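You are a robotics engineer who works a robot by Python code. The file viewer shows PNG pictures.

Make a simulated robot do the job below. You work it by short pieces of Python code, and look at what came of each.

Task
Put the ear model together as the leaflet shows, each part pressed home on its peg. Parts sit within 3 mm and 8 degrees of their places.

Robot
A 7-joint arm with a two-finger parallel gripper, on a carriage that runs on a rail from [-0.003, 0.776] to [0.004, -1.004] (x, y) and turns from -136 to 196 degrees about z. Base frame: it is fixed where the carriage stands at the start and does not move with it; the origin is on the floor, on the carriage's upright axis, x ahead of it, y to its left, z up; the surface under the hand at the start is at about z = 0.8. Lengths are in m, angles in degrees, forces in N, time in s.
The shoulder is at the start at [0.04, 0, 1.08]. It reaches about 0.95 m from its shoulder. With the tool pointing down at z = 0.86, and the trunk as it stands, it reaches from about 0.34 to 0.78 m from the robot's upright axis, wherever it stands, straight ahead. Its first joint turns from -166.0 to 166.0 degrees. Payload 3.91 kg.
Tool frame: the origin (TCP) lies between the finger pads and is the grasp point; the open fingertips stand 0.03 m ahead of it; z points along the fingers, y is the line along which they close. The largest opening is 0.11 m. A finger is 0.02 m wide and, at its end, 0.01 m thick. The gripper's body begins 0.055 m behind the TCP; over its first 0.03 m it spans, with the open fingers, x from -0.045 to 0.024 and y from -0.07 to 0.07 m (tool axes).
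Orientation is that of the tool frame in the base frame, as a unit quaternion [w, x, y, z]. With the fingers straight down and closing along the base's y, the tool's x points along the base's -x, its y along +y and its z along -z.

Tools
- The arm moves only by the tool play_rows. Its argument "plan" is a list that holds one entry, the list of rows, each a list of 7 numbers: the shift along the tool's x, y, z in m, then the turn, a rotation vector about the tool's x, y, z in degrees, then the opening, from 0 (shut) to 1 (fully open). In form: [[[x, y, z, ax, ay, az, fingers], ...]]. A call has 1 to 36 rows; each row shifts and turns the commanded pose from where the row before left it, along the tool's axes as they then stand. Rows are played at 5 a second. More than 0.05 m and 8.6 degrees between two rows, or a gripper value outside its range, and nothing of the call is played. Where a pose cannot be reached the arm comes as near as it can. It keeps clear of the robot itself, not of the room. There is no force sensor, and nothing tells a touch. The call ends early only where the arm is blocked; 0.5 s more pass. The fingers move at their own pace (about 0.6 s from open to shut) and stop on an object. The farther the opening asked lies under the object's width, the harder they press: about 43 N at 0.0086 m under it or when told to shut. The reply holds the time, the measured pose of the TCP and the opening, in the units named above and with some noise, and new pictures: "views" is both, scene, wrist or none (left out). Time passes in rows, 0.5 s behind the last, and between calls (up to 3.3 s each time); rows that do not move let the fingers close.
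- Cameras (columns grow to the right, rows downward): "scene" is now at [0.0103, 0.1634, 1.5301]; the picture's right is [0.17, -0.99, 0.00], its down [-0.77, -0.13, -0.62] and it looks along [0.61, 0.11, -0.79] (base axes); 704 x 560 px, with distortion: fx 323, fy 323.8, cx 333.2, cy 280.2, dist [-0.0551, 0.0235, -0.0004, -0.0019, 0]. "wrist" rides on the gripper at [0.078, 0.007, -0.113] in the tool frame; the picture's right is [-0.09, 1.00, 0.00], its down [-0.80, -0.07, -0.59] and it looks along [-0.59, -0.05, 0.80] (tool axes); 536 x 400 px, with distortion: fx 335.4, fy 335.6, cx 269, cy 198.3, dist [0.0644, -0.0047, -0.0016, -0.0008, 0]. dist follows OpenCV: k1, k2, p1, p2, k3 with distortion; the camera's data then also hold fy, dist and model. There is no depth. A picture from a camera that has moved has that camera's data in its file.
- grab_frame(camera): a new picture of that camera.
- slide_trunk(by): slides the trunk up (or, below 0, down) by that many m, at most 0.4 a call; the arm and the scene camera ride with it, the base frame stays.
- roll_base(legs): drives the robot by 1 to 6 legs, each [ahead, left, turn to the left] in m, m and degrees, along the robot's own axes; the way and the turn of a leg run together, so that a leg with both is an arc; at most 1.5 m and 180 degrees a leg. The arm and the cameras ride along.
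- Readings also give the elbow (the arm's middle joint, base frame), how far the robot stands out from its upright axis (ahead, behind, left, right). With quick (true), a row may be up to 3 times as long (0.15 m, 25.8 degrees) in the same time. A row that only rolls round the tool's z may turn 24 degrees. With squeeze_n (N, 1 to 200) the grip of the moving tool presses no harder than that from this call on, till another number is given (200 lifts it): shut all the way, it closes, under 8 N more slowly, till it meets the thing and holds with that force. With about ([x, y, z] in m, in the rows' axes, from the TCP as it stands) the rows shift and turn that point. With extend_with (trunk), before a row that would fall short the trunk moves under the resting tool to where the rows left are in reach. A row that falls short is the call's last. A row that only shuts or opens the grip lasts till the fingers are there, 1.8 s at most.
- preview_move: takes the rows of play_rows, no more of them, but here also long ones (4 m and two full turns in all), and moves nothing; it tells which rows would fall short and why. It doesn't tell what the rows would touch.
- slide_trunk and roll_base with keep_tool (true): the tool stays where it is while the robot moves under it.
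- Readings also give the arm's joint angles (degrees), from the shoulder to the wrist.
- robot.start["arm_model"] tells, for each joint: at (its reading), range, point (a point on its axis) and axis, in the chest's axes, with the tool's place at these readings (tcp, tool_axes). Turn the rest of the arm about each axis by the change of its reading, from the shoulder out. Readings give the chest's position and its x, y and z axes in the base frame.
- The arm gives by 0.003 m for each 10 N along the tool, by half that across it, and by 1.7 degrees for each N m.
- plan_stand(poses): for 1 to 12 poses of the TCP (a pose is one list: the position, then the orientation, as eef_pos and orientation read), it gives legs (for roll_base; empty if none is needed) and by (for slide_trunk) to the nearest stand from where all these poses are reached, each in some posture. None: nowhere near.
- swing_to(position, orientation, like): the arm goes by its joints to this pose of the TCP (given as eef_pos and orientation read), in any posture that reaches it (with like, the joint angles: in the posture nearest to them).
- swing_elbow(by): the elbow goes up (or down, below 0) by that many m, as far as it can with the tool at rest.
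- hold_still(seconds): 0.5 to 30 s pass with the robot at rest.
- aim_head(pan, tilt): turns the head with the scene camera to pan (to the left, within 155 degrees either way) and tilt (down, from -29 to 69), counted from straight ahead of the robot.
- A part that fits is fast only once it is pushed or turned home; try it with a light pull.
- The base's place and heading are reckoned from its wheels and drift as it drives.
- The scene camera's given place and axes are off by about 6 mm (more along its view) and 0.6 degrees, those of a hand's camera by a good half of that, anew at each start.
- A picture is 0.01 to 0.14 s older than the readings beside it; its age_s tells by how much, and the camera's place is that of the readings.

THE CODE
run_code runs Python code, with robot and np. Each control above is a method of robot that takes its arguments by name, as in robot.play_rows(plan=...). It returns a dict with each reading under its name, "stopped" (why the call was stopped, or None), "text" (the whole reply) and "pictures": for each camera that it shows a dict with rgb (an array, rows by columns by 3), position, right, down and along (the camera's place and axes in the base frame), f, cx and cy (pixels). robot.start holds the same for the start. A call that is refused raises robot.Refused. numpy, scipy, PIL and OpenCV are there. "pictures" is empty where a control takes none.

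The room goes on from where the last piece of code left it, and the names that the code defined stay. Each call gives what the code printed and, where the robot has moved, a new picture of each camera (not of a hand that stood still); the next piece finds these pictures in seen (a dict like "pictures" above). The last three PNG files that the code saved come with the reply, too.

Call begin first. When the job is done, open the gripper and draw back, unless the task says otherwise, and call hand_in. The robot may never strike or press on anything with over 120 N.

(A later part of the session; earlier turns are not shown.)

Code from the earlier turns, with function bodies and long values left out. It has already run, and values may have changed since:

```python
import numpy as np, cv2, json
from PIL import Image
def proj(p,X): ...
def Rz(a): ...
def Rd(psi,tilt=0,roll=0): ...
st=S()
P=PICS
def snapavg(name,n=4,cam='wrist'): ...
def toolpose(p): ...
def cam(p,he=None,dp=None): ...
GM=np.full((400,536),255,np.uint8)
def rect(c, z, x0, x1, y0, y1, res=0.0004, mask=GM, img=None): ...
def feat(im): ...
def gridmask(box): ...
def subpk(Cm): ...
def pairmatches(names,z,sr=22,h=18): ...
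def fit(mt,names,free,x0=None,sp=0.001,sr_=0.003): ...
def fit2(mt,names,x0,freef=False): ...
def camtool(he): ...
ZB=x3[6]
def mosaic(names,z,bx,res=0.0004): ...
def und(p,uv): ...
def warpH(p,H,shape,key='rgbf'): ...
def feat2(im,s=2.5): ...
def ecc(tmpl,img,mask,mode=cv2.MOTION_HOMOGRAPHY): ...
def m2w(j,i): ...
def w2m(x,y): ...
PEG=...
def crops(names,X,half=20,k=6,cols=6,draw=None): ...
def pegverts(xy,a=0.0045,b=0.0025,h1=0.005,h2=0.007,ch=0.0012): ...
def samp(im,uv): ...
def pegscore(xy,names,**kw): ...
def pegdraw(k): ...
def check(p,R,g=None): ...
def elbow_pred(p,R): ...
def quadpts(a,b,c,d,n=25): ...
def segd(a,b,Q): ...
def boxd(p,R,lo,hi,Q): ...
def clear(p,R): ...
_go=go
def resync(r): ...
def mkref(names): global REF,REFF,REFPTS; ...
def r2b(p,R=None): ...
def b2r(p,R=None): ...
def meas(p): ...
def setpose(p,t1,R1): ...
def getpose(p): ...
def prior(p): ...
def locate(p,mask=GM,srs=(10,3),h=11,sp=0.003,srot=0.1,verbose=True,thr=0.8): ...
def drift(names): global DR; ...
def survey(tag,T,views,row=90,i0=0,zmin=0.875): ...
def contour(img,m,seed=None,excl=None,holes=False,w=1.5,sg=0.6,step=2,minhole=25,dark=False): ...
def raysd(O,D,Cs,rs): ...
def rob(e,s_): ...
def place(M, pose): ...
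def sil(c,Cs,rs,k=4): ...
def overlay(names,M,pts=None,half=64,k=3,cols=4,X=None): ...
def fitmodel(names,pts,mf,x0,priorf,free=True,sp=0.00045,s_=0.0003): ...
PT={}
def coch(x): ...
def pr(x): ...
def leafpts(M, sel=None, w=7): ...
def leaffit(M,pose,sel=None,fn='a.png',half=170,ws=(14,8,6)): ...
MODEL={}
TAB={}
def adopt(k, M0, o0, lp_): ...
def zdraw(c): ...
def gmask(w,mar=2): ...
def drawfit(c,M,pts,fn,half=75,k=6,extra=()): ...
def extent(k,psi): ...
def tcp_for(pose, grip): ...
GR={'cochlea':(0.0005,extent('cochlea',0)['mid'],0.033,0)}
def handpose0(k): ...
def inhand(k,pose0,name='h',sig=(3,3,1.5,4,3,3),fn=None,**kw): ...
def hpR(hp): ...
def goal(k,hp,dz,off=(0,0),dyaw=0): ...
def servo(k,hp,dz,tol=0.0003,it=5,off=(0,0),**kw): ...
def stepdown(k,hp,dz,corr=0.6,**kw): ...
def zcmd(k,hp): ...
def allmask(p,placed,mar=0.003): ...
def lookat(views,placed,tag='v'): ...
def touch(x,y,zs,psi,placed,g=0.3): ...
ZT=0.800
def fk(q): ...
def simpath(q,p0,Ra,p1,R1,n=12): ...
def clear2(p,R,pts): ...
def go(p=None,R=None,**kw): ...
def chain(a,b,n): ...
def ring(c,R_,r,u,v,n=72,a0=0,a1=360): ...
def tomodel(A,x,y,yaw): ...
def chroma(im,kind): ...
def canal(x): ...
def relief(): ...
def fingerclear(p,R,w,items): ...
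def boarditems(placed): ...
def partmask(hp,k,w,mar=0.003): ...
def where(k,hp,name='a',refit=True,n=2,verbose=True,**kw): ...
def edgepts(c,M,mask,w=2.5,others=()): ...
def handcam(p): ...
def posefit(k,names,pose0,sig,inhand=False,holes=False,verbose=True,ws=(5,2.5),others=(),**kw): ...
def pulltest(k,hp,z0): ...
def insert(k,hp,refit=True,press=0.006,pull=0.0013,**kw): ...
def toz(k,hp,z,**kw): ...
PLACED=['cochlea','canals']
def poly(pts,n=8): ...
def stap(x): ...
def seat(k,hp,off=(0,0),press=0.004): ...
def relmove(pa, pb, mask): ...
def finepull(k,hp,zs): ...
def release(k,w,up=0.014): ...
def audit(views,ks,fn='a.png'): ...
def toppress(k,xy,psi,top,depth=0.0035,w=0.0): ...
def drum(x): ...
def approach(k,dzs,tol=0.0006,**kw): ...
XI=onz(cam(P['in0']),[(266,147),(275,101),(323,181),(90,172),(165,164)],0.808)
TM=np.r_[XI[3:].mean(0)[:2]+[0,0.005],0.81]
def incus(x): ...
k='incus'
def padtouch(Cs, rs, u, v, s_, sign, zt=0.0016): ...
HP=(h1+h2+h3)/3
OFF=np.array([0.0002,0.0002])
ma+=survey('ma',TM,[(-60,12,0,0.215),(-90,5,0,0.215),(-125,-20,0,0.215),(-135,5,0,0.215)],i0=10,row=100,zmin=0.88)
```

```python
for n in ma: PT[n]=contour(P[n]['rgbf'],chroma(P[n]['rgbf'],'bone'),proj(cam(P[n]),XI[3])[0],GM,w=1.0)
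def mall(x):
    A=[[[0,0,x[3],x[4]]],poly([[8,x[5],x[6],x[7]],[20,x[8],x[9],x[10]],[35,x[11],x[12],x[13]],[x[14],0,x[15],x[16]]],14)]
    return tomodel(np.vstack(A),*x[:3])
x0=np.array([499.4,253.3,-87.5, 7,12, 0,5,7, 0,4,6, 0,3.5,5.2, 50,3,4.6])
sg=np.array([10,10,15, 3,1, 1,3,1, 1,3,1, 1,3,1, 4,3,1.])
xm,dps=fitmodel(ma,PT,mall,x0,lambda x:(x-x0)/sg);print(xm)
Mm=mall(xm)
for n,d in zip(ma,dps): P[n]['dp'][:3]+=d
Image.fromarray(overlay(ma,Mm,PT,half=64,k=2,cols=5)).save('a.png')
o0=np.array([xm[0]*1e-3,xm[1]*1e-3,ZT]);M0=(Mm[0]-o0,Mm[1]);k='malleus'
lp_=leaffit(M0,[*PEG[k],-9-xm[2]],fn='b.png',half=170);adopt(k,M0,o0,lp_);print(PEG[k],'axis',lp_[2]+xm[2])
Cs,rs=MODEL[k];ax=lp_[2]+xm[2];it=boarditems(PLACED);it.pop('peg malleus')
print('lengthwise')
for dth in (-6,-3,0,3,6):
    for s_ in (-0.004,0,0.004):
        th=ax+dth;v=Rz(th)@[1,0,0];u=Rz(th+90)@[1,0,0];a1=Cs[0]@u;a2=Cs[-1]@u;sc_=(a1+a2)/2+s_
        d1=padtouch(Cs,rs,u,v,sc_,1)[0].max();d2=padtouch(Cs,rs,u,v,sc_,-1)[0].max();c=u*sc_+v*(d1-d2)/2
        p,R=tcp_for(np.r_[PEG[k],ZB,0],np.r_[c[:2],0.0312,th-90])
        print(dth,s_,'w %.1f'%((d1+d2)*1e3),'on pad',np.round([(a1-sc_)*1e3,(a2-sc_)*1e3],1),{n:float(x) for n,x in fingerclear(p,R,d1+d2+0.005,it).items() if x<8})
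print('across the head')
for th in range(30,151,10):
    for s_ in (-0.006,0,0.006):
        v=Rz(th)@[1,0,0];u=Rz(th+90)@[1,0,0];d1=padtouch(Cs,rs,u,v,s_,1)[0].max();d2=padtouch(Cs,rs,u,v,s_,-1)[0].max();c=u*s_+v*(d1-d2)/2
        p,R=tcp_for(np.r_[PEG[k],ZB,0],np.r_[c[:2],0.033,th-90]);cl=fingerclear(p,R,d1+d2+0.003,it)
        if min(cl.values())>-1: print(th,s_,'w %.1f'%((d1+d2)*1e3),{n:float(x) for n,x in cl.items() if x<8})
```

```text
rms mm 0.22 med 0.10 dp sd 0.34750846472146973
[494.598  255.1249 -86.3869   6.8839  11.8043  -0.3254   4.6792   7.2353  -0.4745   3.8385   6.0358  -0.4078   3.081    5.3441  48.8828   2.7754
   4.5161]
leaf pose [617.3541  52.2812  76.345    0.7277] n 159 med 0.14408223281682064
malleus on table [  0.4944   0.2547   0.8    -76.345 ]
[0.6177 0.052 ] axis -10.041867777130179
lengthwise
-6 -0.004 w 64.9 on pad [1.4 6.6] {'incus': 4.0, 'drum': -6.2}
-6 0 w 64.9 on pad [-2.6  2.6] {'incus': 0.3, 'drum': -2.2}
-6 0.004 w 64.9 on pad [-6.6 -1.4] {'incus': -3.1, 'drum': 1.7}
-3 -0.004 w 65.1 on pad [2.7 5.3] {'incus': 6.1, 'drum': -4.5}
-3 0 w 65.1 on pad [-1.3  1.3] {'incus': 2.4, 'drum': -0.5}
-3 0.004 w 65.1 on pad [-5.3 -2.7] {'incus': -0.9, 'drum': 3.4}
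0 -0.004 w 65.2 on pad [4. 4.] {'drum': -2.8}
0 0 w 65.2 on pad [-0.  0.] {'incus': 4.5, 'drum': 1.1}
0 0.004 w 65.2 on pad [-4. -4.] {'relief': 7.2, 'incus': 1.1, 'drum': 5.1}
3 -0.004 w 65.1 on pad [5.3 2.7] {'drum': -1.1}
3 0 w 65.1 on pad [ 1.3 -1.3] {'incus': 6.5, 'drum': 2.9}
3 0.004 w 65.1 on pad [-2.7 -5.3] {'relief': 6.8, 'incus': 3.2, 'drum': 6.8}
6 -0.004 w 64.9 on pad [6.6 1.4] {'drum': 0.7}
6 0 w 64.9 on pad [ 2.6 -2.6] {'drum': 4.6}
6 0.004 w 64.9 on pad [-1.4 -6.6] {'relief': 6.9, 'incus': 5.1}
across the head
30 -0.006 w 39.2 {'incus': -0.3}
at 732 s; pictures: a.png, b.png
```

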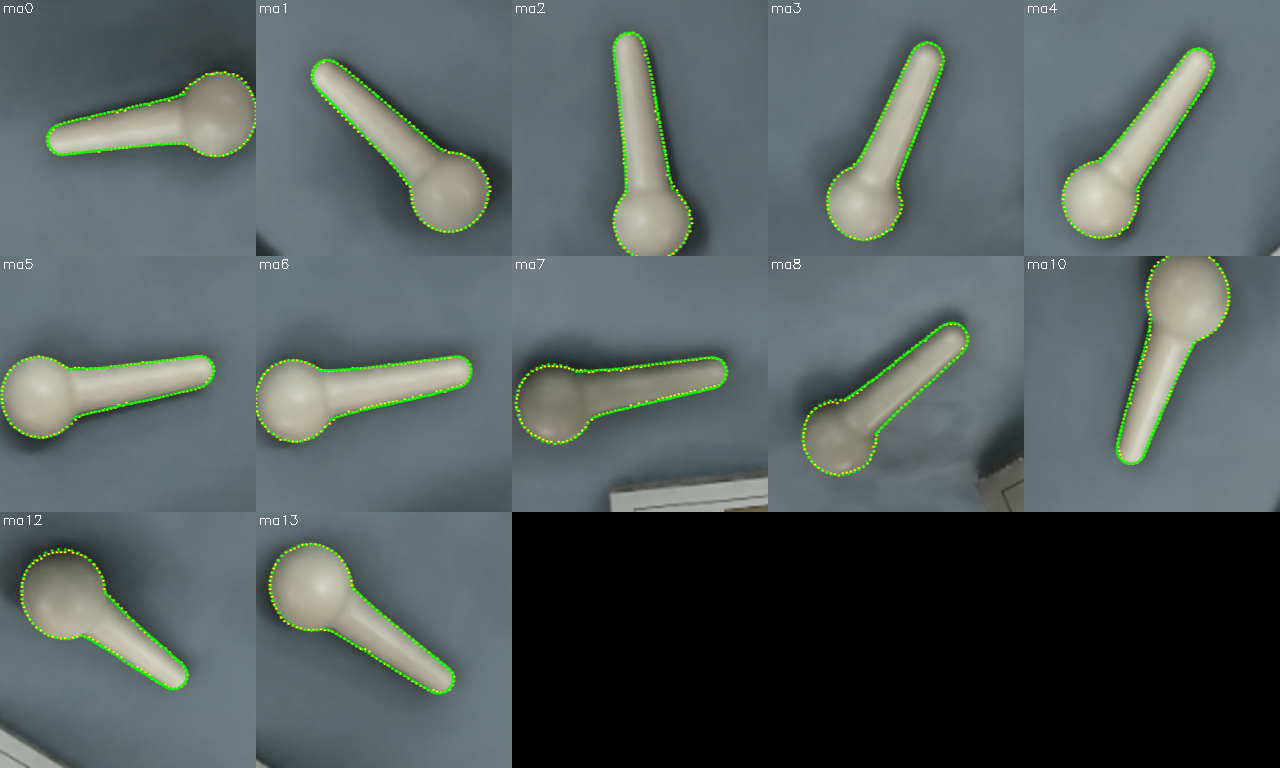

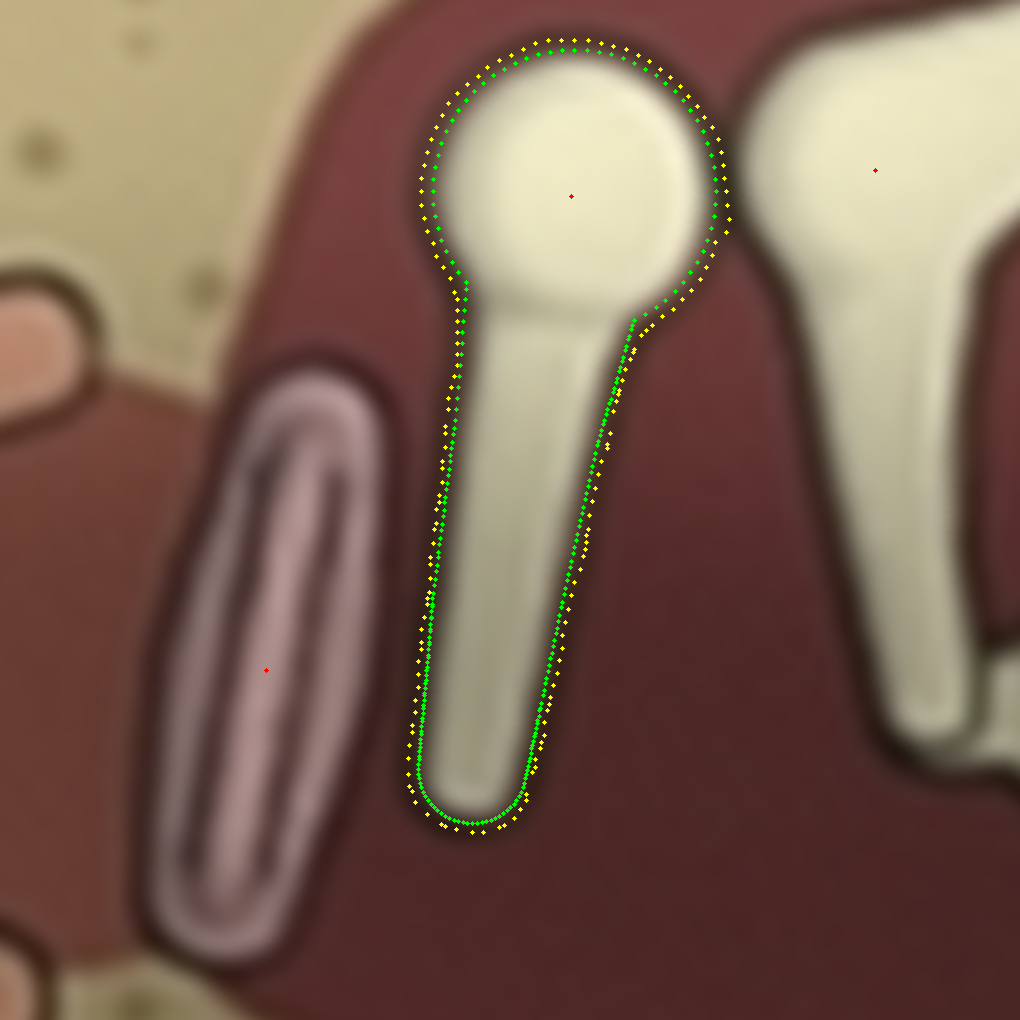

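```python
th=ax+3.5;v=Rz(th)@[1,0,0];u=Rz(th+90)@[1,0,0];sc_=(Cs[0]@u+Cs[-1]@u)/2+0.0018
d1=padtouch(Cs,rs,u,v,sc_,1)[0].max();d2=padtouch(Cs,rs,u,v,sc_,-1)[0].max();c=u*sc_+v*(d1-d2)/2
GR[k]=np.r_[c[:2],0.0309,th-90]
print({n:float(x) for n,x in fingerclear(*tcp_for(np.r_[PEG[k],ZB,0],GR[k]),0.074,it).items() if x<9})
p,R=b2r(*tcp_for(TAB[k],GR[k]));print(p,TAB[k][3]+th-90)
go([0.56,0.24,0.93],Rd(-60),g=0.078/0.11)
go([0.56,0.24,0.93],Rd(60))
r=go([0.53,0.24,0.91],Rd(150));print(r['elbow'])
r=go(p+[0,0,0.04],R,hold=3);print(r['elbow'])
h0=approach(k,[0.02,0.0])
i0=drawfit(st.fitcams[0],place(MODEL[k],h0),PT['h'],None,half=100,k=3)
go(g=0.069/0.11,hold=2)
go(g=0.0,hold=4,squeeze_n=20)
h1,i1=inhand(k,h0,sig=(2,2,0.4,5,1,1),ws=(8,4,2.5))
i1=drawfit(st.fitcams[0],place(MODEL[k],h1),PT['h'],None,half=100,k=3)
Image.fromarray(np.hstack([i0,i1])).save('a.png')
```

```text
{'relief': 6.1, 'incus': 6.4, 'drum': 5.3}
[0.4975 0.2339 0.8312] -172.8869003577859
t 734.4 pos [0.5605 0.2413 0.9273] err mm [ 0.5  1.3 -2.7] rot err [0.02 0.26 0.1 ] w 0.0782 j [-28.6, 38.2, -19.4, 98.9, 16.7, 46.0, 60.5] stopped None
t 737.8 pos [0.5594 0.2408 0.9286] err mm [-0.6  0.8 -1.4] rot err [-0.1  -0.06  0.16] w 0.0782 j [-6.8, 36.8, 10.2, 99.3, -8.9, 44.6, -39.4] stopped None
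t 740.7 pos [0.5291 0.2414 0.9086] err mm [-0.9  1.4 -1.4] rot err [-0.25 -0.05  0.2 ] w 0.0782 j [7.9, 39.1, 30.4, 105.8, -28.3, 42.9, -112.7] stopped None
[0.3033, 0.093, 1.3579]
t 742.3 pos [0.4972 0.2345 0.8689] err mm [-0.3  0.6 -2.3] rot err [ 0.    0.   -0.21] w 0.0782 j [13.1, 42.6, 35.9, 112.8, -40.3, 37.7, -138.8] stopped None
[0.3182, 0.0699, 1.3405]
 dz 0.02 err mm [ -0.78   1.24 -17.47] yaw 0.19 tip z 0.8381
 dz 0.02 err mm [-0.6   0.31 -1.02] yaw 0.18 tip z 0.8216
 dz 0.02 err mm [-0.44  0.34 -0.17] yaw 0.17 tip z 0.8209
 dz 0.0 err mm [ -0.44   0.34 -20.17] yaw 0.17 tip z 0.8209
 dz 0.0 err mm [ 0.37  0.64 -0.76] yaw 0.13 tip z 0.8014
 dz 0.0 err mm [ 0.35 -0.46  0.18] yaw 0.14 tip z 0.8004
t 746.9 pos [0.4988 0.2319 0.8314] err mm [-0.3  0.  -0.9] rot err [ 0.    0.   -0.21] w 0.0688 j [10.6, 46.7, 32.2, 112.2, -43.9, 34.0, -136.2] stopped None
t 748.3 pos [0.4988 0.232  0.8314] err mm [-0.3  0.1 -0.9] rot err [ 0.    0.   -0.21] w 0.0645 j [10.6, 46.7, 32.2, 112.2, -43.9, 34.0, -136.2] stopped None
malleus pose mm/deg [  1.04 -20.42 -30.84  96.49  -0.36   0.05] change [ 0.18  0.38 -0.12 -0.19 -0.32  0.05] n 135 med 0.16 sd [0.3  0.33 0.38 0.65 0.93 0.99]
at 748 s; pictures: scene, wrist, a.png
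```

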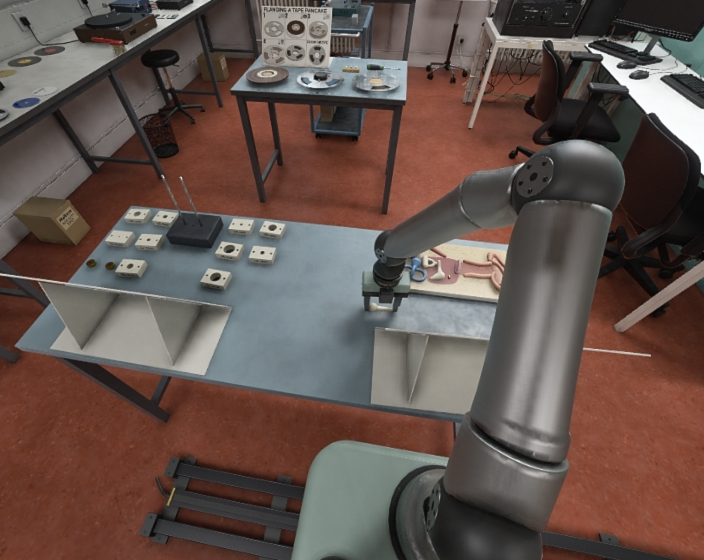

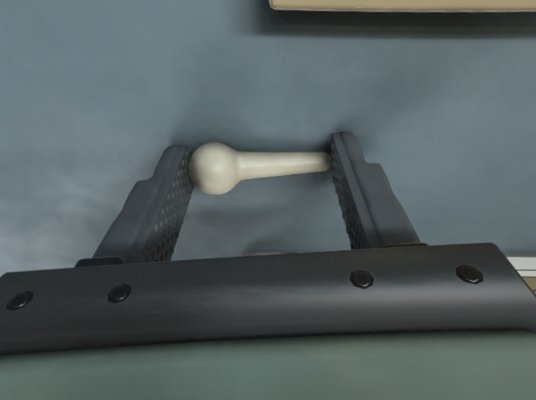

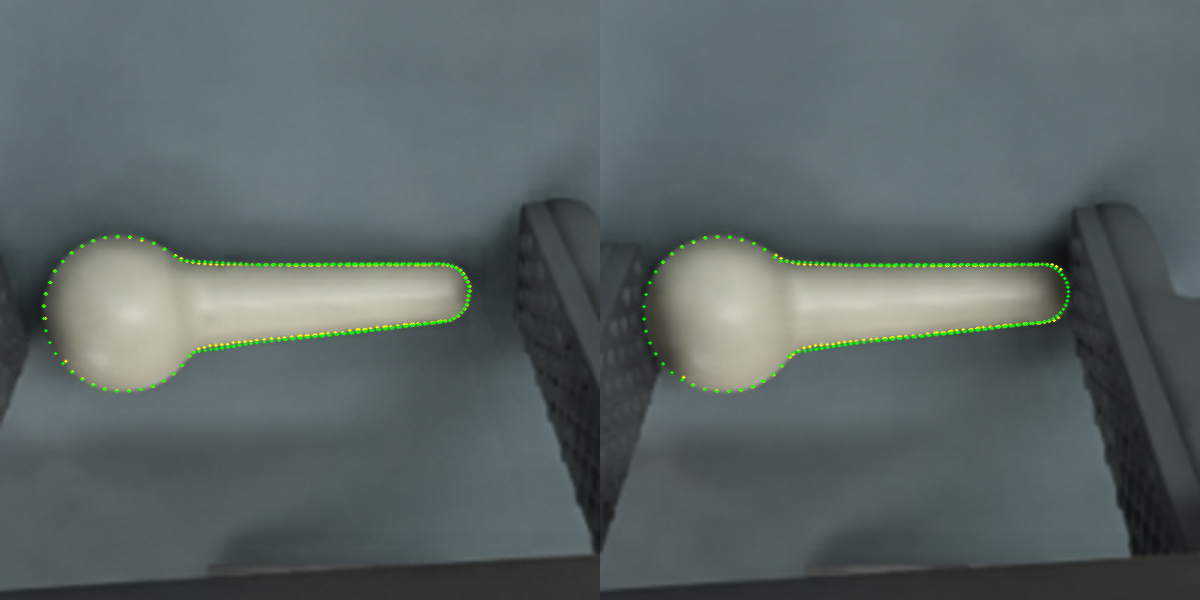

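```python
go(st.p+[0,0,0.005],step=0.002,hold=2)
h2,i2=inhand(k,h1,sig=(1,1,0.4,3,2,2))
st.last=robot.hold_still(seconds=5)
h3,i3=inhand(k,h1,sig=(1,1,0.4,3,2,2));print(st.last['gripper_width'])
assert np.abs((h3-h1)[:3]).max()<0.001 and np.abs((h3-h1)[3:]).max()<2
go(st.p+[0.01,0,0.02],step=0.01)
go([0.53,0.28,0.89],Rd(150),step=0.02)
go([0.56,0.29,0.90],Rd(30));go([0.56,0.29,0.905],Rd(-96),hold=2)
h4,i4=inhand(k,h1,sig=(1,1,0.4,3,2,2))
HP=(h1+h2+h3+h4)/4;HP[4:]=0;print(HP)
pg,Rg=b2r(*goal(k,HP,0.011))
r=go(np.r_[pg[:2],0.905],Rg,step=0.025);print(r['elbow'])
r=go(pg+[0,0,0.02],Rg,step=0.01,hold=3)
e,a,hq=where(k,HP)
drawfit(st.fitcams[0],place(MODEL[k],hq),PT['a'],'a.png',half=110,k=4)
```

```text
t 749.4 pos [0.4991 0.2321 0.836 ] err mm [-0.   0.2 -1.3] rot err [ 0.    0.   -0.21] w 0.0645 j [11.0, 46.1, 32.7, 112.2, -43.4, 34.5, -136.7] stopped None
malleus pose mm/deg [  0.98 -20.43 -30.91  96.09  -0.99   0.27] change [-0.06 -0.01 -0.07 -0.41 -0.63  0.22] n 134 med 0.09 sd [0.33 0.33 0.37 0.94 1.49 1.9 ]
malleus pose mm/deg [  0.98 -20.42 -30.92  96.06  -1.02   0.25] change [-0.06  0.   -0.07 -0.44 -0.66  0.2 ] n 135 med 0.10 sd [0.33 0.33 0.37 0.94 1.48 1.9 ]
0.0645
t 755.5 pos [0.5084 0.2331 0.8559] err mm [-0.7  1.2 -1.4] rot err [ 0.    0.   -0.21] w 0.0645 j [12.6, 44.9, 34.9, 110.6, -41.4, 37.7, -139.1] stopped None
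t 756.9 pos [0.5302 0.2822 0.888 ] err mm [ 0.2  2.2 -2. ] rot err [-0.36 -0.02 -0.02] w 0.0645 j [2.2, 42.5, 29.0, 103.3, -29.9, 42.1, -107.4] stopped None
t 760.3 pos [0.5596 0.2921 0.8986] err mm [-0.4  2.1 -1.4] rot err [0.08 0.14 0.02] w 0.0645 j [-19.8, 41.0, -0.6, 96.4, 0.8, 42.7, -11.8] stopped None
t 764.0 pos [0.56   0.2919 0.9041] err mm [ 0.   1.9 -0.9] rot err [ 0.09  0.08 -0.16] w 0.0645 j [-40.9, 44.4, -30.3, 96.3, 28.8, 47.3, 93.4] stopped None
malleus pose mm/deg [  0.97 -20.42 -30.87  96.34  -0.61   0.35] change [-0.07  0.   -0.03 -0.15 -0.26  0.31] n 135 med 0.09 sd [0.33 0.3  0.37 0.9  1.43 1.9 ]
[ 0.001  -0.0204 -0.0309 96.2447  0.      0.    ]
t 766.6 pos [0.6366 0.0525 0.9021] err mm [-1.5  2.4 -2.9] rot err [0.01 0.16 0.19] w 0.0645 j [-13.2, 50.4, -29.2, 83.9, 28.1, 53.3, 71.2] stopped None
[0.3491, 0.1644, 1.2969]
t 767.8 pos [0.6368 0.0512 0.8813] err mm [-1.3  1.1 -1. ] rot err [-0.08  0.09  0.1 ] w 0.0645 j [-12.6, 52.3, -28.3, 83.9, 28.8, 51.2, 70.7] stopped None
malleus pose mm/deg [  0.85 -20.31 -30.93  96.45  -0.12   0.05] change [-0.14  0.11 -0.05  0.2  -0.12  0.05] n 128 med 0.09 sd [0.31 0.33 0.45 0.59 0.88 0.99]
loc n 26 inl 26 med px 0.15 vs prior mm [-0.23 -0.34  1.11] deg [-0.   -0.   -0.05] sd [0.12 0.09 0.07]
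  PART off mm [-1.22  1.21 30.64] tilt/yaw [0.15 0.14 0.34] | tool-cmd mm [-1.33  1.09 -0.32]
at 768 s; pictures: scene, wrist, a.png
```

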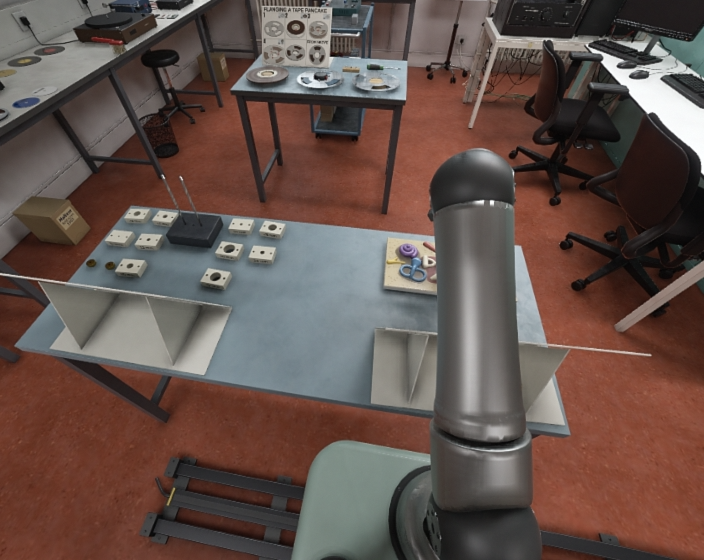

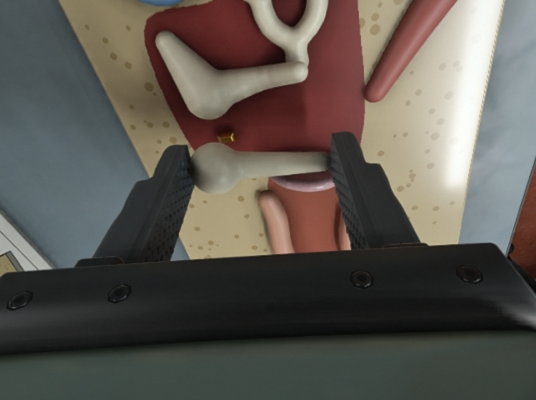

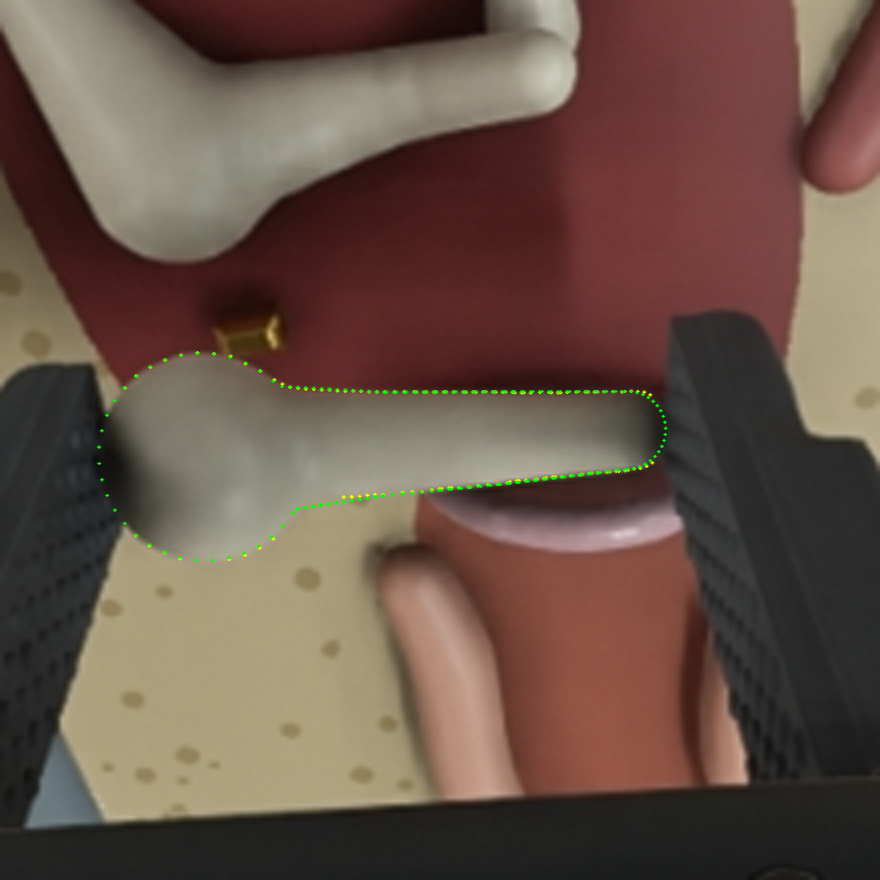

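```python
OFF=np.array([0.0004,0.0])
servo(k,HP,0.030,tol=0.0006,it=3,off=OFF)
go(st.p-[0,0,0.010],step=0.004,hold=2,quiet=True)
servo(k,HP,0.020,tol=0.0007,it=3,off=OFF)
go(st.p-[0,0,0.009],step=0.003,hold=3,quiet=True)
e=seat(k,HP,OFF)
```

```text
loc n 26 inl 26 med px 0.15 vs prior mm [-0.24 -0.34  1.11] deg [ 0.   -0.01 -0.04] sd [0.12 0.09 0.07]
  PART off mm [-1.35  1.08 30.69] tilt/yaw [0.09 0.01 0.15] | tool-cmd mm [-1.34  1.08 -0.32]
  PART off mm [-0.02  0.38 30.57] tilt/yaw [0.01 0.05 0.16] | tool-cmd mm [-1.48  1.35  0.13]
loc n 22 inl 22 med px 0.15 vs prior mm [-0.67 -0.1   1.21] deg [ 0.01 -0.02 -0.03] sd [0.11 0.08 0.07]
  PART off mm [ 0.1   0.28 19.77] tilt/yaw [-0.01  0.07  0.18] | tool-cmd mm [-1.35  1.27 -0.67]
loc n 24 inl 21 med px 0.20 vs prior mm [ 0.1  -0.05  0.95] deg [ 0.04 -0.02 -0.03] sd [0.09 0.06 0.07]
  PART off mm [ 0.53 -0.3  10.58] tilt/yaw [0.03 0.02 0.16] | tool-cmd mm [-0.94  0.65 -0.84]
  PART off mm [ 0.53 -0.31 10.57] tilt/yaw [0.03 0.02 0.16] | tool-cmd mm [-0.94  0.65 -0.86]
  PART off mm [ 0.42 -0.31  8.87] tilt/yaw [0.04 0.06 0.17] | tool-cmd mm [-0.96  0.49 -0.57]
  PART off mm [0.19 0.82 6.58] tilt/yaw [0.05 0.08 0.17] | tool-cmd mm [-1.17  1.46 -0.87]
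  PART off mm [0.72 0.34 5.47] tilt/yaw [-0.02  0.22  0.19] | tool-cmd mm [-0.67  1.43 -0.03]
  PART off mm [0.34 0.24 2.77] tilt/yaw [-0.03  0.07  0.17] | tool-cmd mm [-0.97  1.5  -0.67]
  PART off mm [0.32 0.17 0.52] tilt/yaw [0.   0.07 0.17] | tool-cmd mm [-1.02  1.54 -0.92]
cmd z   0.3  PART off mm [0.15 0.   0.09] tilt/yaw [ 0.09 -0.03  0.16] | tool-cmd mm [-1.25  1.32 -0.2 ]
cmd z  -0.5  PART off mm [ 0.17 -0.    0.1 ] tilt/yaw [0.1  0.02 0.18] | tool-cmd mm [-1.2   1.31  0.59]
cmd z  -2.0  PART off mm [0.17 0.01 0.1 ] tilt/yaw [0.09 0.04 0.17] | tool-cmd mm [-1.19  1.33  2.09]
cmd z  -4.0  PART off mm [0.19 0.01 0.13] tilt/yaw [0.11 0.1  0.17] | tool-cmd mm [-1.14  1.31  4.09]
cmd z  -2.0  PART off mm [ 0.18 -0.    0.14] tilt/yaw [0.04 0.08 0.2 ] | tool-cmd mm [-1.15  1.35  2.11]
cmd z  -1.0  PART off mm [ 0.17 -0.    0.13] tilt/yaw [0.04 0.06 0.19] | tool-cmd mm [-1.18  1.35  1.1 ]
at 781 s; pictures: scene, wrist
```

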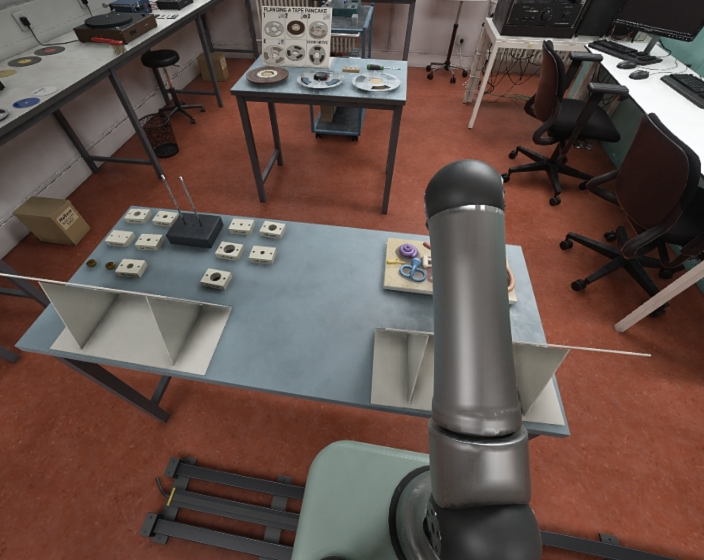

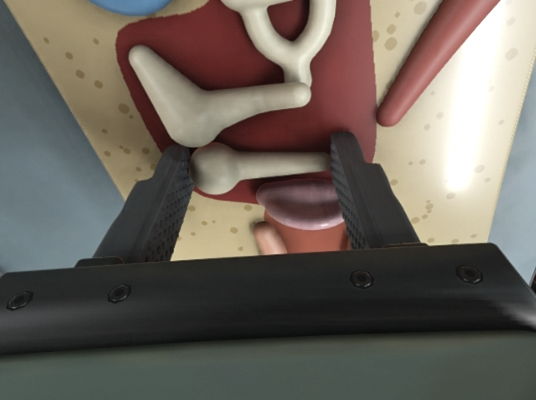

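```python
ok=finepull(k,HP,(0.0,0.0005,0.0009,0.0003,-0.003,0.0002))
e,a,hq=where(k,HP)
```

```text
cmd z   0.0  PART off mm [ 0.16 -0.01  0.12] tilt/yaw [0.05 0.05 0.18] | tool-cmd mm [-1.19  1.34  0.1 ]
      fine shift mm [ 0.001 -0.     0.002]
cmd z   0.5  PART off mm [ 0.17 -0.01  0.12] tilt/yaw [0.05 0.05 0.2 ] | tool-cmd mm [-1.19  1.34 -0.39]
      fine shift mm [-0.    -0.006  0.002]
cmd z   0.9  PART off mm [ 0.17 -0.01  0.13] tilt/yaw [0.04 0.03 0.18] | tool-cmd mm [-1.19  1.34 -0.79]
      fine shift mm [ 0.004 -0.009  0.011]
cmd z   0.3  PART off mm [0.17 0.   0.13] tilt/yaw [0.04 0.03 0.19] | tool-cmd mm [-1.19  1.35 -0.18]
      fine shift mm [ 0.007 -0.012  0.009]
cmd z  -3.0  PART off mm [ 0.19 -0.    0.14] tilt/yaw [0.03 0.06 0.07] | tool-cmd mm [-1.16  1.31  3.12]
      fine shift mm [ 0.014 -0.048 -0.009]
cmd z   0.2  PART off mm [ 0.25  0.13 -0.05] tilt/yaw [ 0.06  0.03 -0.3 ] | tool-cmd mm [-1.12  1.29 -0.27]
      fine shift mm [ 0.079 -0.043 -0.176]
malleus pose mm/deg [  1.09 -20.42 -30.98  96.43  -0.35   0.07] change [ 0.09  0.   -0.09  0.19 -0.35  0.07] n 132 med 0.18 sd [0.34 0.35 0.45 0.62 0.88 0.99]
loc n 16 inl 16 med px 0.16 vs prior mm [ 0.47 -0.12  0.77] deg [ 0.01 -0.01 -0.04] sd [0.08 0.06 0.07]
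  PART off mm [ 0.26  0.04 -0.13] tilt/yaw [ 0.16  0.36 -0.1 ] | tool-cmd mm [-1.12  1.31 -0.24]
at 787 s; pictures: scene, wrist
```

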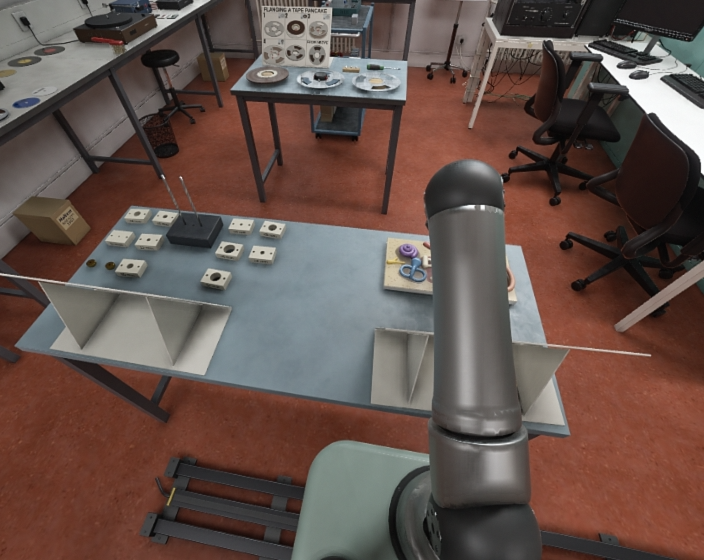

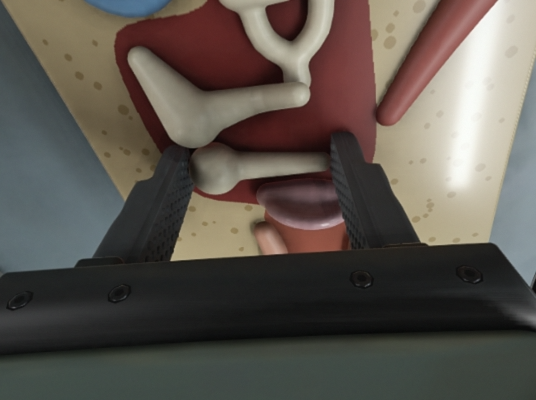

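```python
def boardpose(k,name,n=4):
    p=snapavg(name,n);locate(p,mask=allmask(p,list(PEG)),verbose=False)
    oth=[place(MODEL[o],np.r_[PEG[o],ZB,0]) for o in PEG if o!=k]
    ps=posefit(k,[name],np.r_[PEG[k],ZB,0],[2,2,0.01,3,0.01,0.01],verbose=False,others=oth)
    print(name,'off mm',np.round((ps[:2]-PEG[k])*1e3,2),'yaw %.2f'%ps[3],'tool',np.round((getpose(p)[0]-r2b(st.p))*1e3,2));return ps
boardpose(k,'held')
_go(g=0.074/0.11,hold=3,quiet=True)
boardpose(k,'open1')
st.last=robot.hold_still(seconds=3)
boardpose(k,'open2')
bx=(0.60,0.68,0.03,0.075)
ims=[rect(cam(P[n]),ZB+0.004,*bx,res=0.0001,mask=None)[0] for n in ('held','open2')]
Image.fromarray(np.hstack(ims+[np.clip(128+3*(ims[1].astype(int)-ims[0]),0,255).astype(np.uint8)])).save('a.png')
```

```text
held off mm [0.53 0.07] yaw 0.19 tool [-1.11  1.3  -0.27]
open1 off mm [0.32 0.15] yaw -0.14 tool [-1.16  1.27 -0.74]
open2 off mm [0.36 0.11] yaw 0.01 tool [-1.16  1.29 -0.72]
at 791 s; pictures: scene, wrist, a.png
```

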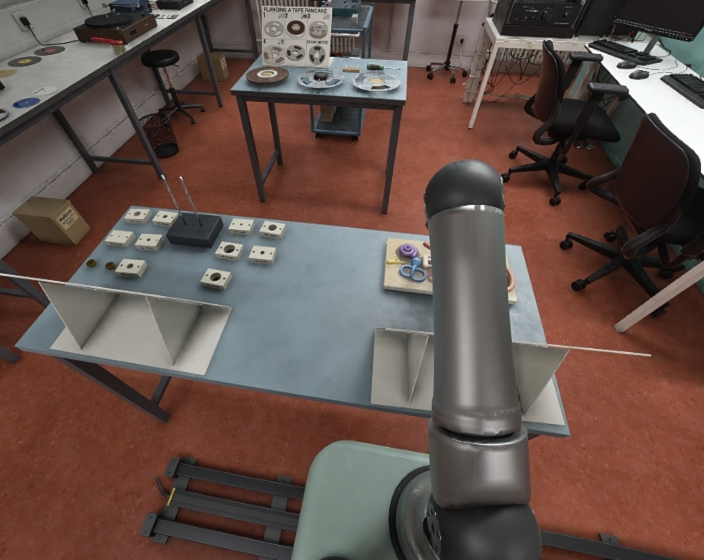

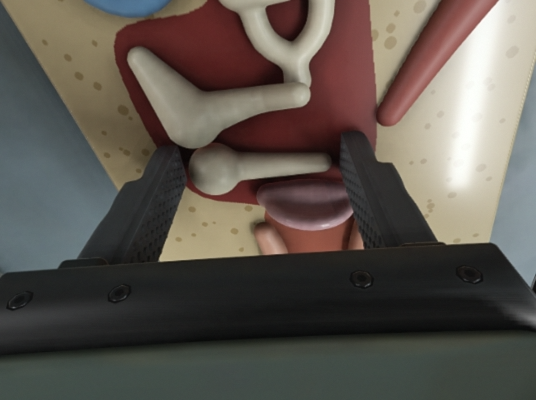

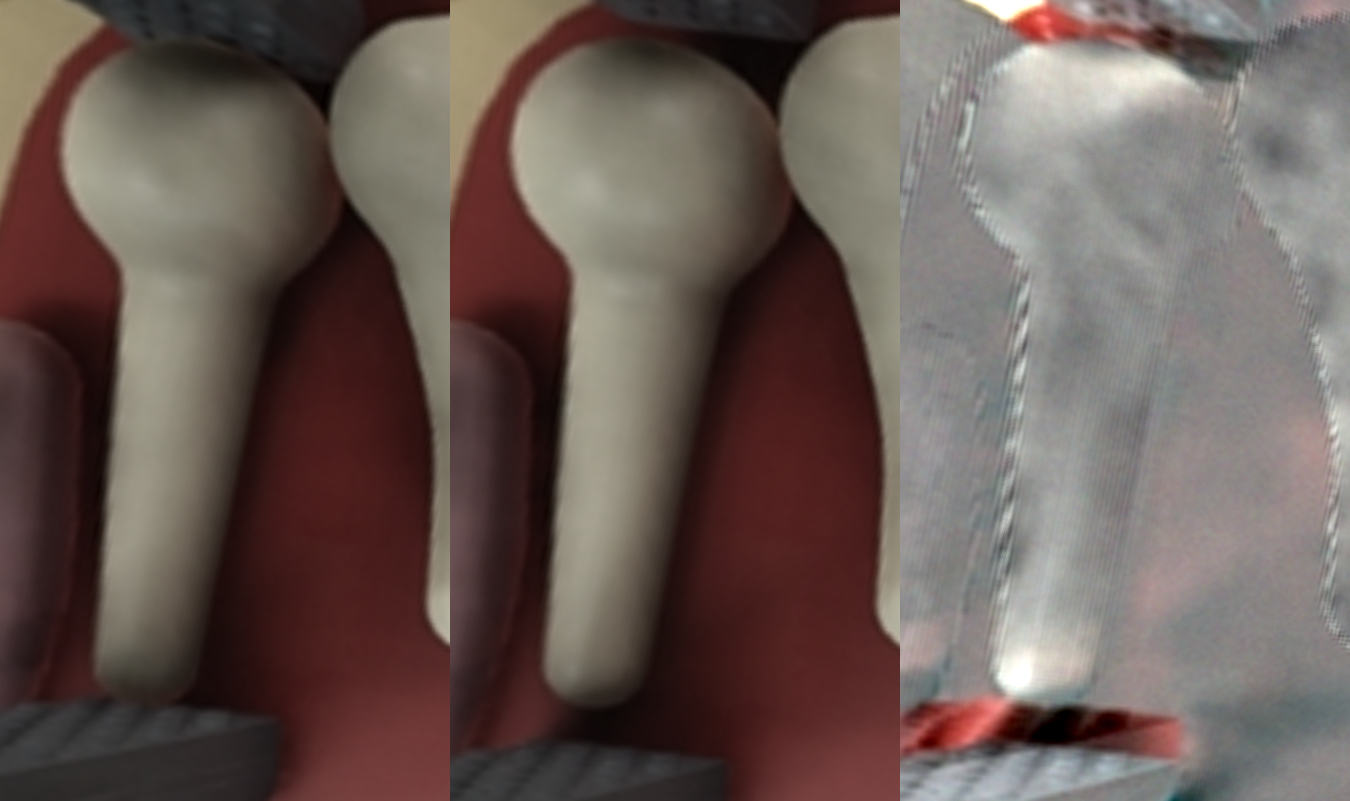

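```python
_go(st.p+[0,0,0.003],hold=2,quiet=True);_go(st.p-[0,0,0.0021],hold=3,quiet=True)
boardpose(k,'open3')
_go(g=0.068/0.11,hold=2,quiet=True)
_go(g=0.0,hold=4,squeeze_n=20)
boardpose(k,'held2')
hs=[]
for i in range(2):
    e,a,hq=where(k,HP);hs.append(hq)
t,Rt=getpose(P['a']);print('tool z',t[2])
HPo=HP.copy()
finepull(k,HP,(-0.001,-0.003,-0.0005))
boardpose(k,'held3')
```

```text
open3 off mm [0.4  0.13] yaw 0.03 tool [-0.67  1.43 -0.76]
t 795.5 pos [0.6385 0.0501 0.8503] err mm [-1.   1.3 -2.1] rot err [ 0.    0.   -0.22] w 0.0649 j [-12.6, 55.6, -28.6, 83.5, 31.6, 48.9, 69.4] stopped None
held2 off mm [ 0.11 -0.1 ] yaw 0.04 tool [-1.17  1.32 -0.56]
malleus pose mm/deg [  1.05 -20.4  -31.02  96.51  -0.39   0.04] change [ 0.06  0.02 -0.13  0.27 -0.39  0.04] n 128 med 0.21 sd [0.34 0.33 0.45 0.63 0.88 0.99]
loc n 16 inl 16 med px 0.13 vs prior mm [ 0.16 -0.11  1.12] deg [ 0.01  0.01 -0.1 ] sd [0.08 0.06 0.07]
  PART off mm [0.24 0.08 0.42] tilt/yaw [ 0.11  0.39 -0.05] | tool-cmd mm [-1.16  1.32 -0.56]
malleus pose mm/deg [  1.04 -20.41 -31.02  96.45  -0.4    0.05] change [ 0.04  0.01 -0.14  0.2  -0.4   0.05] n 131 med 0.19 sd [0.34 0.34 0.45 0.63 0.88 0.99]
loc n 16 inl 16 med px 0.13 vs prior mm [ 0.17 -0.11  1.12] deg [ 0.02  0.   -0.11] sd [0.08 0.06 0.07]
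  PART off mm [0.23 0.1  0.41] tilt/yaw [ 0.12  0.4  -0.12] | tool-cmd mm [-1.16  1.32 -0.56]
tool z 0.8514878200595005
cmd z  -1.0  PART off mm [0.22 0.14 0.54] tilt/yaw [ 0.03  0.03 -0.31] | tool-cmd mm [-1.15  1.32  1.53]
      fine shift mm [-0.    -0.001 -0.025]
cmd z  -3.0  PART off mm [0.24 0.16 0.51] tilt/yaw [ 0.04  0.03 -0.36] | tool-cmd mm [-1.14  1.32  3.49]
      fine shift mm [ 0.016  0.005 -0.018]
cmd z  -0.5  PART off mm [0.22 0.21 0.5 ] tilt/yaw [ 0.04 -0.03 -0.42] | tool-cmd mm [-1.19  1.34  1.01]
      fine shift mm [0.026 0.026 0.   ]
held3 off mm [ 0.06 -0.09] yaw 0.17 tool [-1.18  1.35  1.02]
at 799 s; pictures: scene, wrist
```

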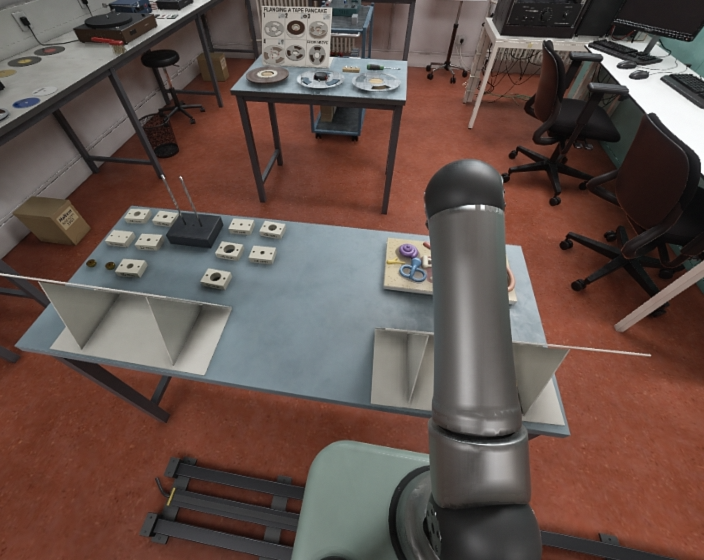

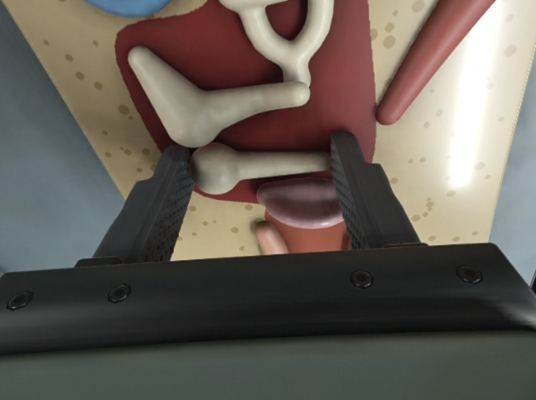

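```python
ref=P['a'];m=partmask(HP,k,ref['w'])
for z in (0.0005,0.001,0.0014,0.0018,0.0022,0.0026,0.003,0.0035):
    toz(k,HP,z,refit=False)
go(st.p+[0,0,0.005],step=0.002,hold=1,quiet=True)
go(st.p+[0,0,0.008],step=0.004,hold=4,quiet=True)
e,a,hq=where(k,HP);print(st.last['gripper_width'])
HPn=HP.copy();HPn[2]-=0.00055
hq=posefit(k,['a'],HPn,(1,1,0.1,1.5,1,0.3),inhand=True)
drawfit(st.fitcams[0],place(MODEL[k],hq),PT['a'],'a.png',half=110,k=4)
```

```text
cmd z   0.5  PART off mm [0.23 0.21 0.51] tilt/yaw [ 0.03 -0.04 -0.41] | tool-cmd mm [-1.18  1.35  0.03]
cmd z   1.0  PART off mm [0.23 0.2  0.49] tilt/yaw [ 0.02 -0.04 -0.42] | tool-cmd mm [-1.18  1.34 -0.49]
cmd z   1.4  PART off mm [0.25 0.22 0.52] tilt/yaw [ 0.02 -0.03 -0.41] | tool-cmd mm [-1.17  1.36 -0.87]
cmd z   1.8  PART off mm [0.31 0.17 1.62] tilt/yaw [ 0.01 -0.01 -0.32] | tool-cmd mm [-1.09  1.36 -0.17]
cmd z   2.2  PART off mm [0.22 0.18 1.49] tilt/yaw [ 0.    0.   -0.32] | tool-cmd mm [-1.16  1.36 -0.71]
cmd z   2.6  PART off mm [0.57 0.33 2.28] tilt/yaw [ 0.05  0.07 -0.32] | tool-cmd mm [-0.78  1.5  -0.35]
cmd z   3.0  PART off mm [0.51 0.33 2.4 ] tilt/yaw [ 0.05  0.01 -0.31] | tool-cmd mm [-0.87  1.5  -0.61]
cmd z   3.5  PART off mm [0.48 0.33 3.5 ] tilt/yaw [ 0.06  0.01 -0.33] | tool-cmd mm [-0.9   1.48 -0.01]
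malleus pose mm/deg [  0.97 -20.39 -31.03  96.55  -0.41   0.06] change [-0.02  0.03 -0.15  0.31 -0.41  0.06] n 124 med 0.10 sd [0.31 0.32 0.45 0.6  0.88 0.99]
loc n 22 inl 21 med px 0.13 vs prior mm [ 0.03 -0.34  1.14] deg [-0.   -0.02 -0.04] sd [0.1  0.07 0.07]
  PART off mm [ 0.15  0.4  15.71] tilt/yaw [ 0.12  0.39 -0.01] | tool-cmd mm [-1.28  1.56 -0.64]
0.0649
malleus pose mm/deg [  1.18 -20.44 -31.44  96.55  -0.32   0.01] change [ 0.19 -0.01 -0.    0.31 -0.32  0.01] n 125 med 0.10 sd [0.19 0.32 0.1  0.6  0.87 0.3 ]
at 808 s; pictures: scene, wrist, a.png
```

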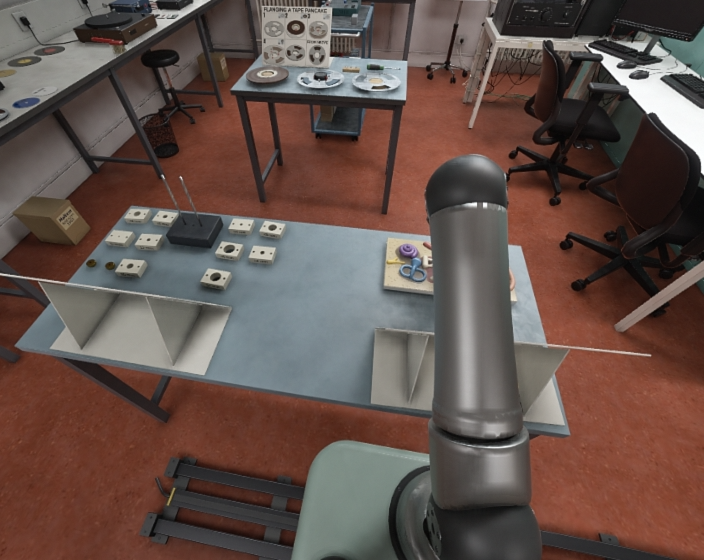

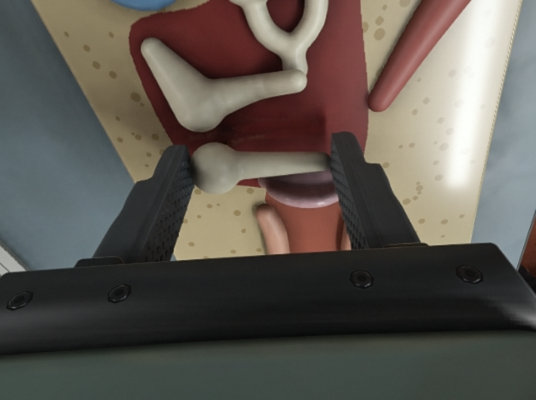

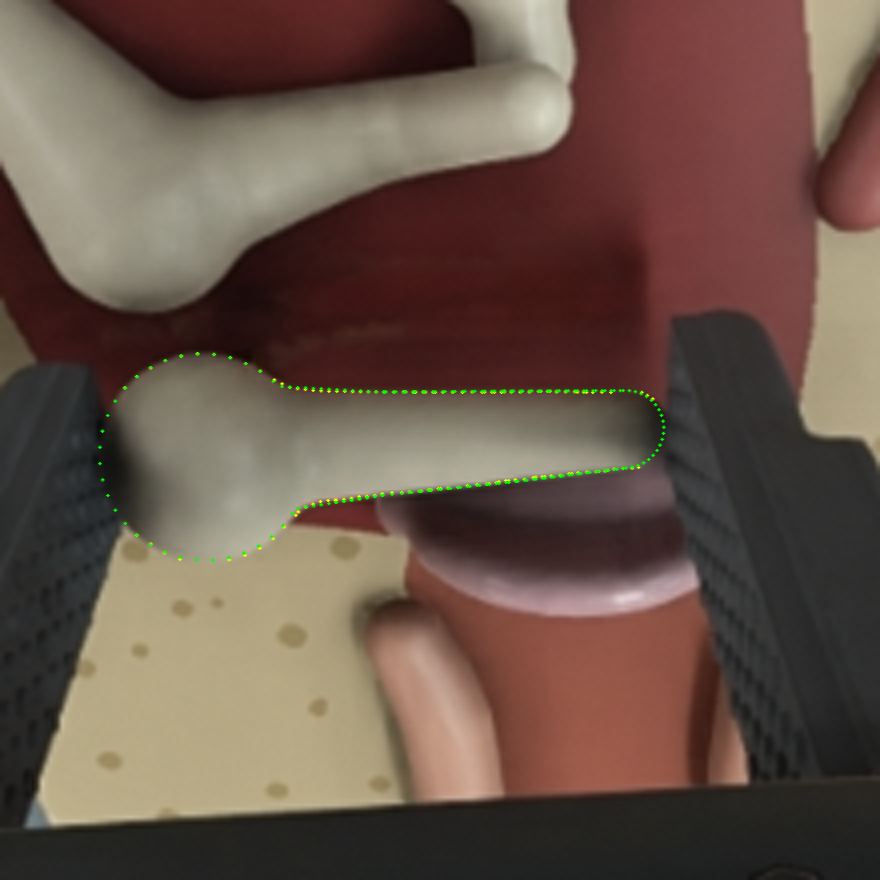

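```python
HP=HPo.copy();HP[2]-=0.0004;HP[3]+=0.3;OFF=np.array([0.00023,0.00012])
go(st.p-[0,0,0.0045],step=0.003,hold=3,quiet=True)
servo(k,HP,0.011,tol=0.00045,it=6,off=OFF)
for i in range(5):
    e,a,hq=where(k,HP,verbose=False,refit=False)
    assert not(i>=3 and e[2]-zcmd(k,HP)>0.0022)
    go(st.p+np.r_[-(e[:2]-OFF)*0.5,-0.002],hold=2,quiet=True,nmin=2)
e0,a0,_=where(k,HP,verbose=False,refit=False)
e1,a1,_=toz(k,HP,-0.0003,refit=False);ref=P['a'];m=partmask(HP,k,ref['w']);ds=[]
for z in (-0.0025,0.0003):
    toz(k,HP,z,refit=False);ds.append(relmove(ref,P['a'],m));print('   fine',np.round(ds[-1],3))
if np.abs(ds).max()<0.04 and e1[2]<0.0005:
    print('rigid: releasing');release(k,0.074,up=0.028)
else: print('NOT SURE')
```

```text
loc n 25 inl 22 med px 0.14 vs prior mm [ 0.28 -0.1   0.18] deg [ 0.02 -0.01 -0.05] sd [0.1  0.06 0.06]
  PART off mm [ 0.13  0.44 11.73] tilt/yaw [-0.01 -0.03 -0.03] | tool-cmd mm [-1.27  1.63  0.14]
  PART off mm [ 0.13  0.45 11.75] tilt/yaw [ 0.   -0.05 -0.01] | tool-cmd mm [-1.28  1.64  0.17]
  PART off mm [0.15 0.44 9.56] tilt/yaw [ 0.03 -0.07 -0.02] | tool-cmd mm [-1.33  1.78 -0.02]
  PART off mm [0.16 0.5  7.47] tilt/yaw [ 0.02 -0.01 -0.03] | tool-cmd mm [-1.33  1.99 -0.12]
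  PART off mm [0.16 0.43 5.35] tilt/yaw [-0.01 -0.06  0.  ] | tool-cmd mm [-1.39  2.15 -0.23]
  PART off mm [ 0.43 -0.07  3.41] tilt/yaw [ 0.19 -0.01 -0.11] | tool-cmd mm [-1.14  1.65 -0.18]
  PART off mm [ 0.4  -0.04  1.3 ] tilt/yaw [ 0.07 -0.03 -0.07] | tool-cmd mm [-1.07  1.67 -0.29]
cmd z  -0.3  PART off mm [ 0.38 -0.03  0.16] tilt/yaw [ 0.05 -0.07 -0.02] | tool-cmd mm [-1.12  1.71  0.48]
cmd z  -2.5  PART off mm [0.22 0.19 0.07] tilt/yaw [ 0.03 -0.09 -0.02] | tool-cmd mm [-1.29  1.94  2.6 ]
   fine [-0.132  0.229 -0.071]
cmd z   0.3  PART off mm [0.22 0.21 0.11] tilt/yaw [ 0.   -0.16 -0.05] | tool-cmd mm [-1.32  1.96 -0.13]
   fine [-0.171  0.227 -0.001]
NOT SURE
at 817 s; pictures: scene, wrist
```

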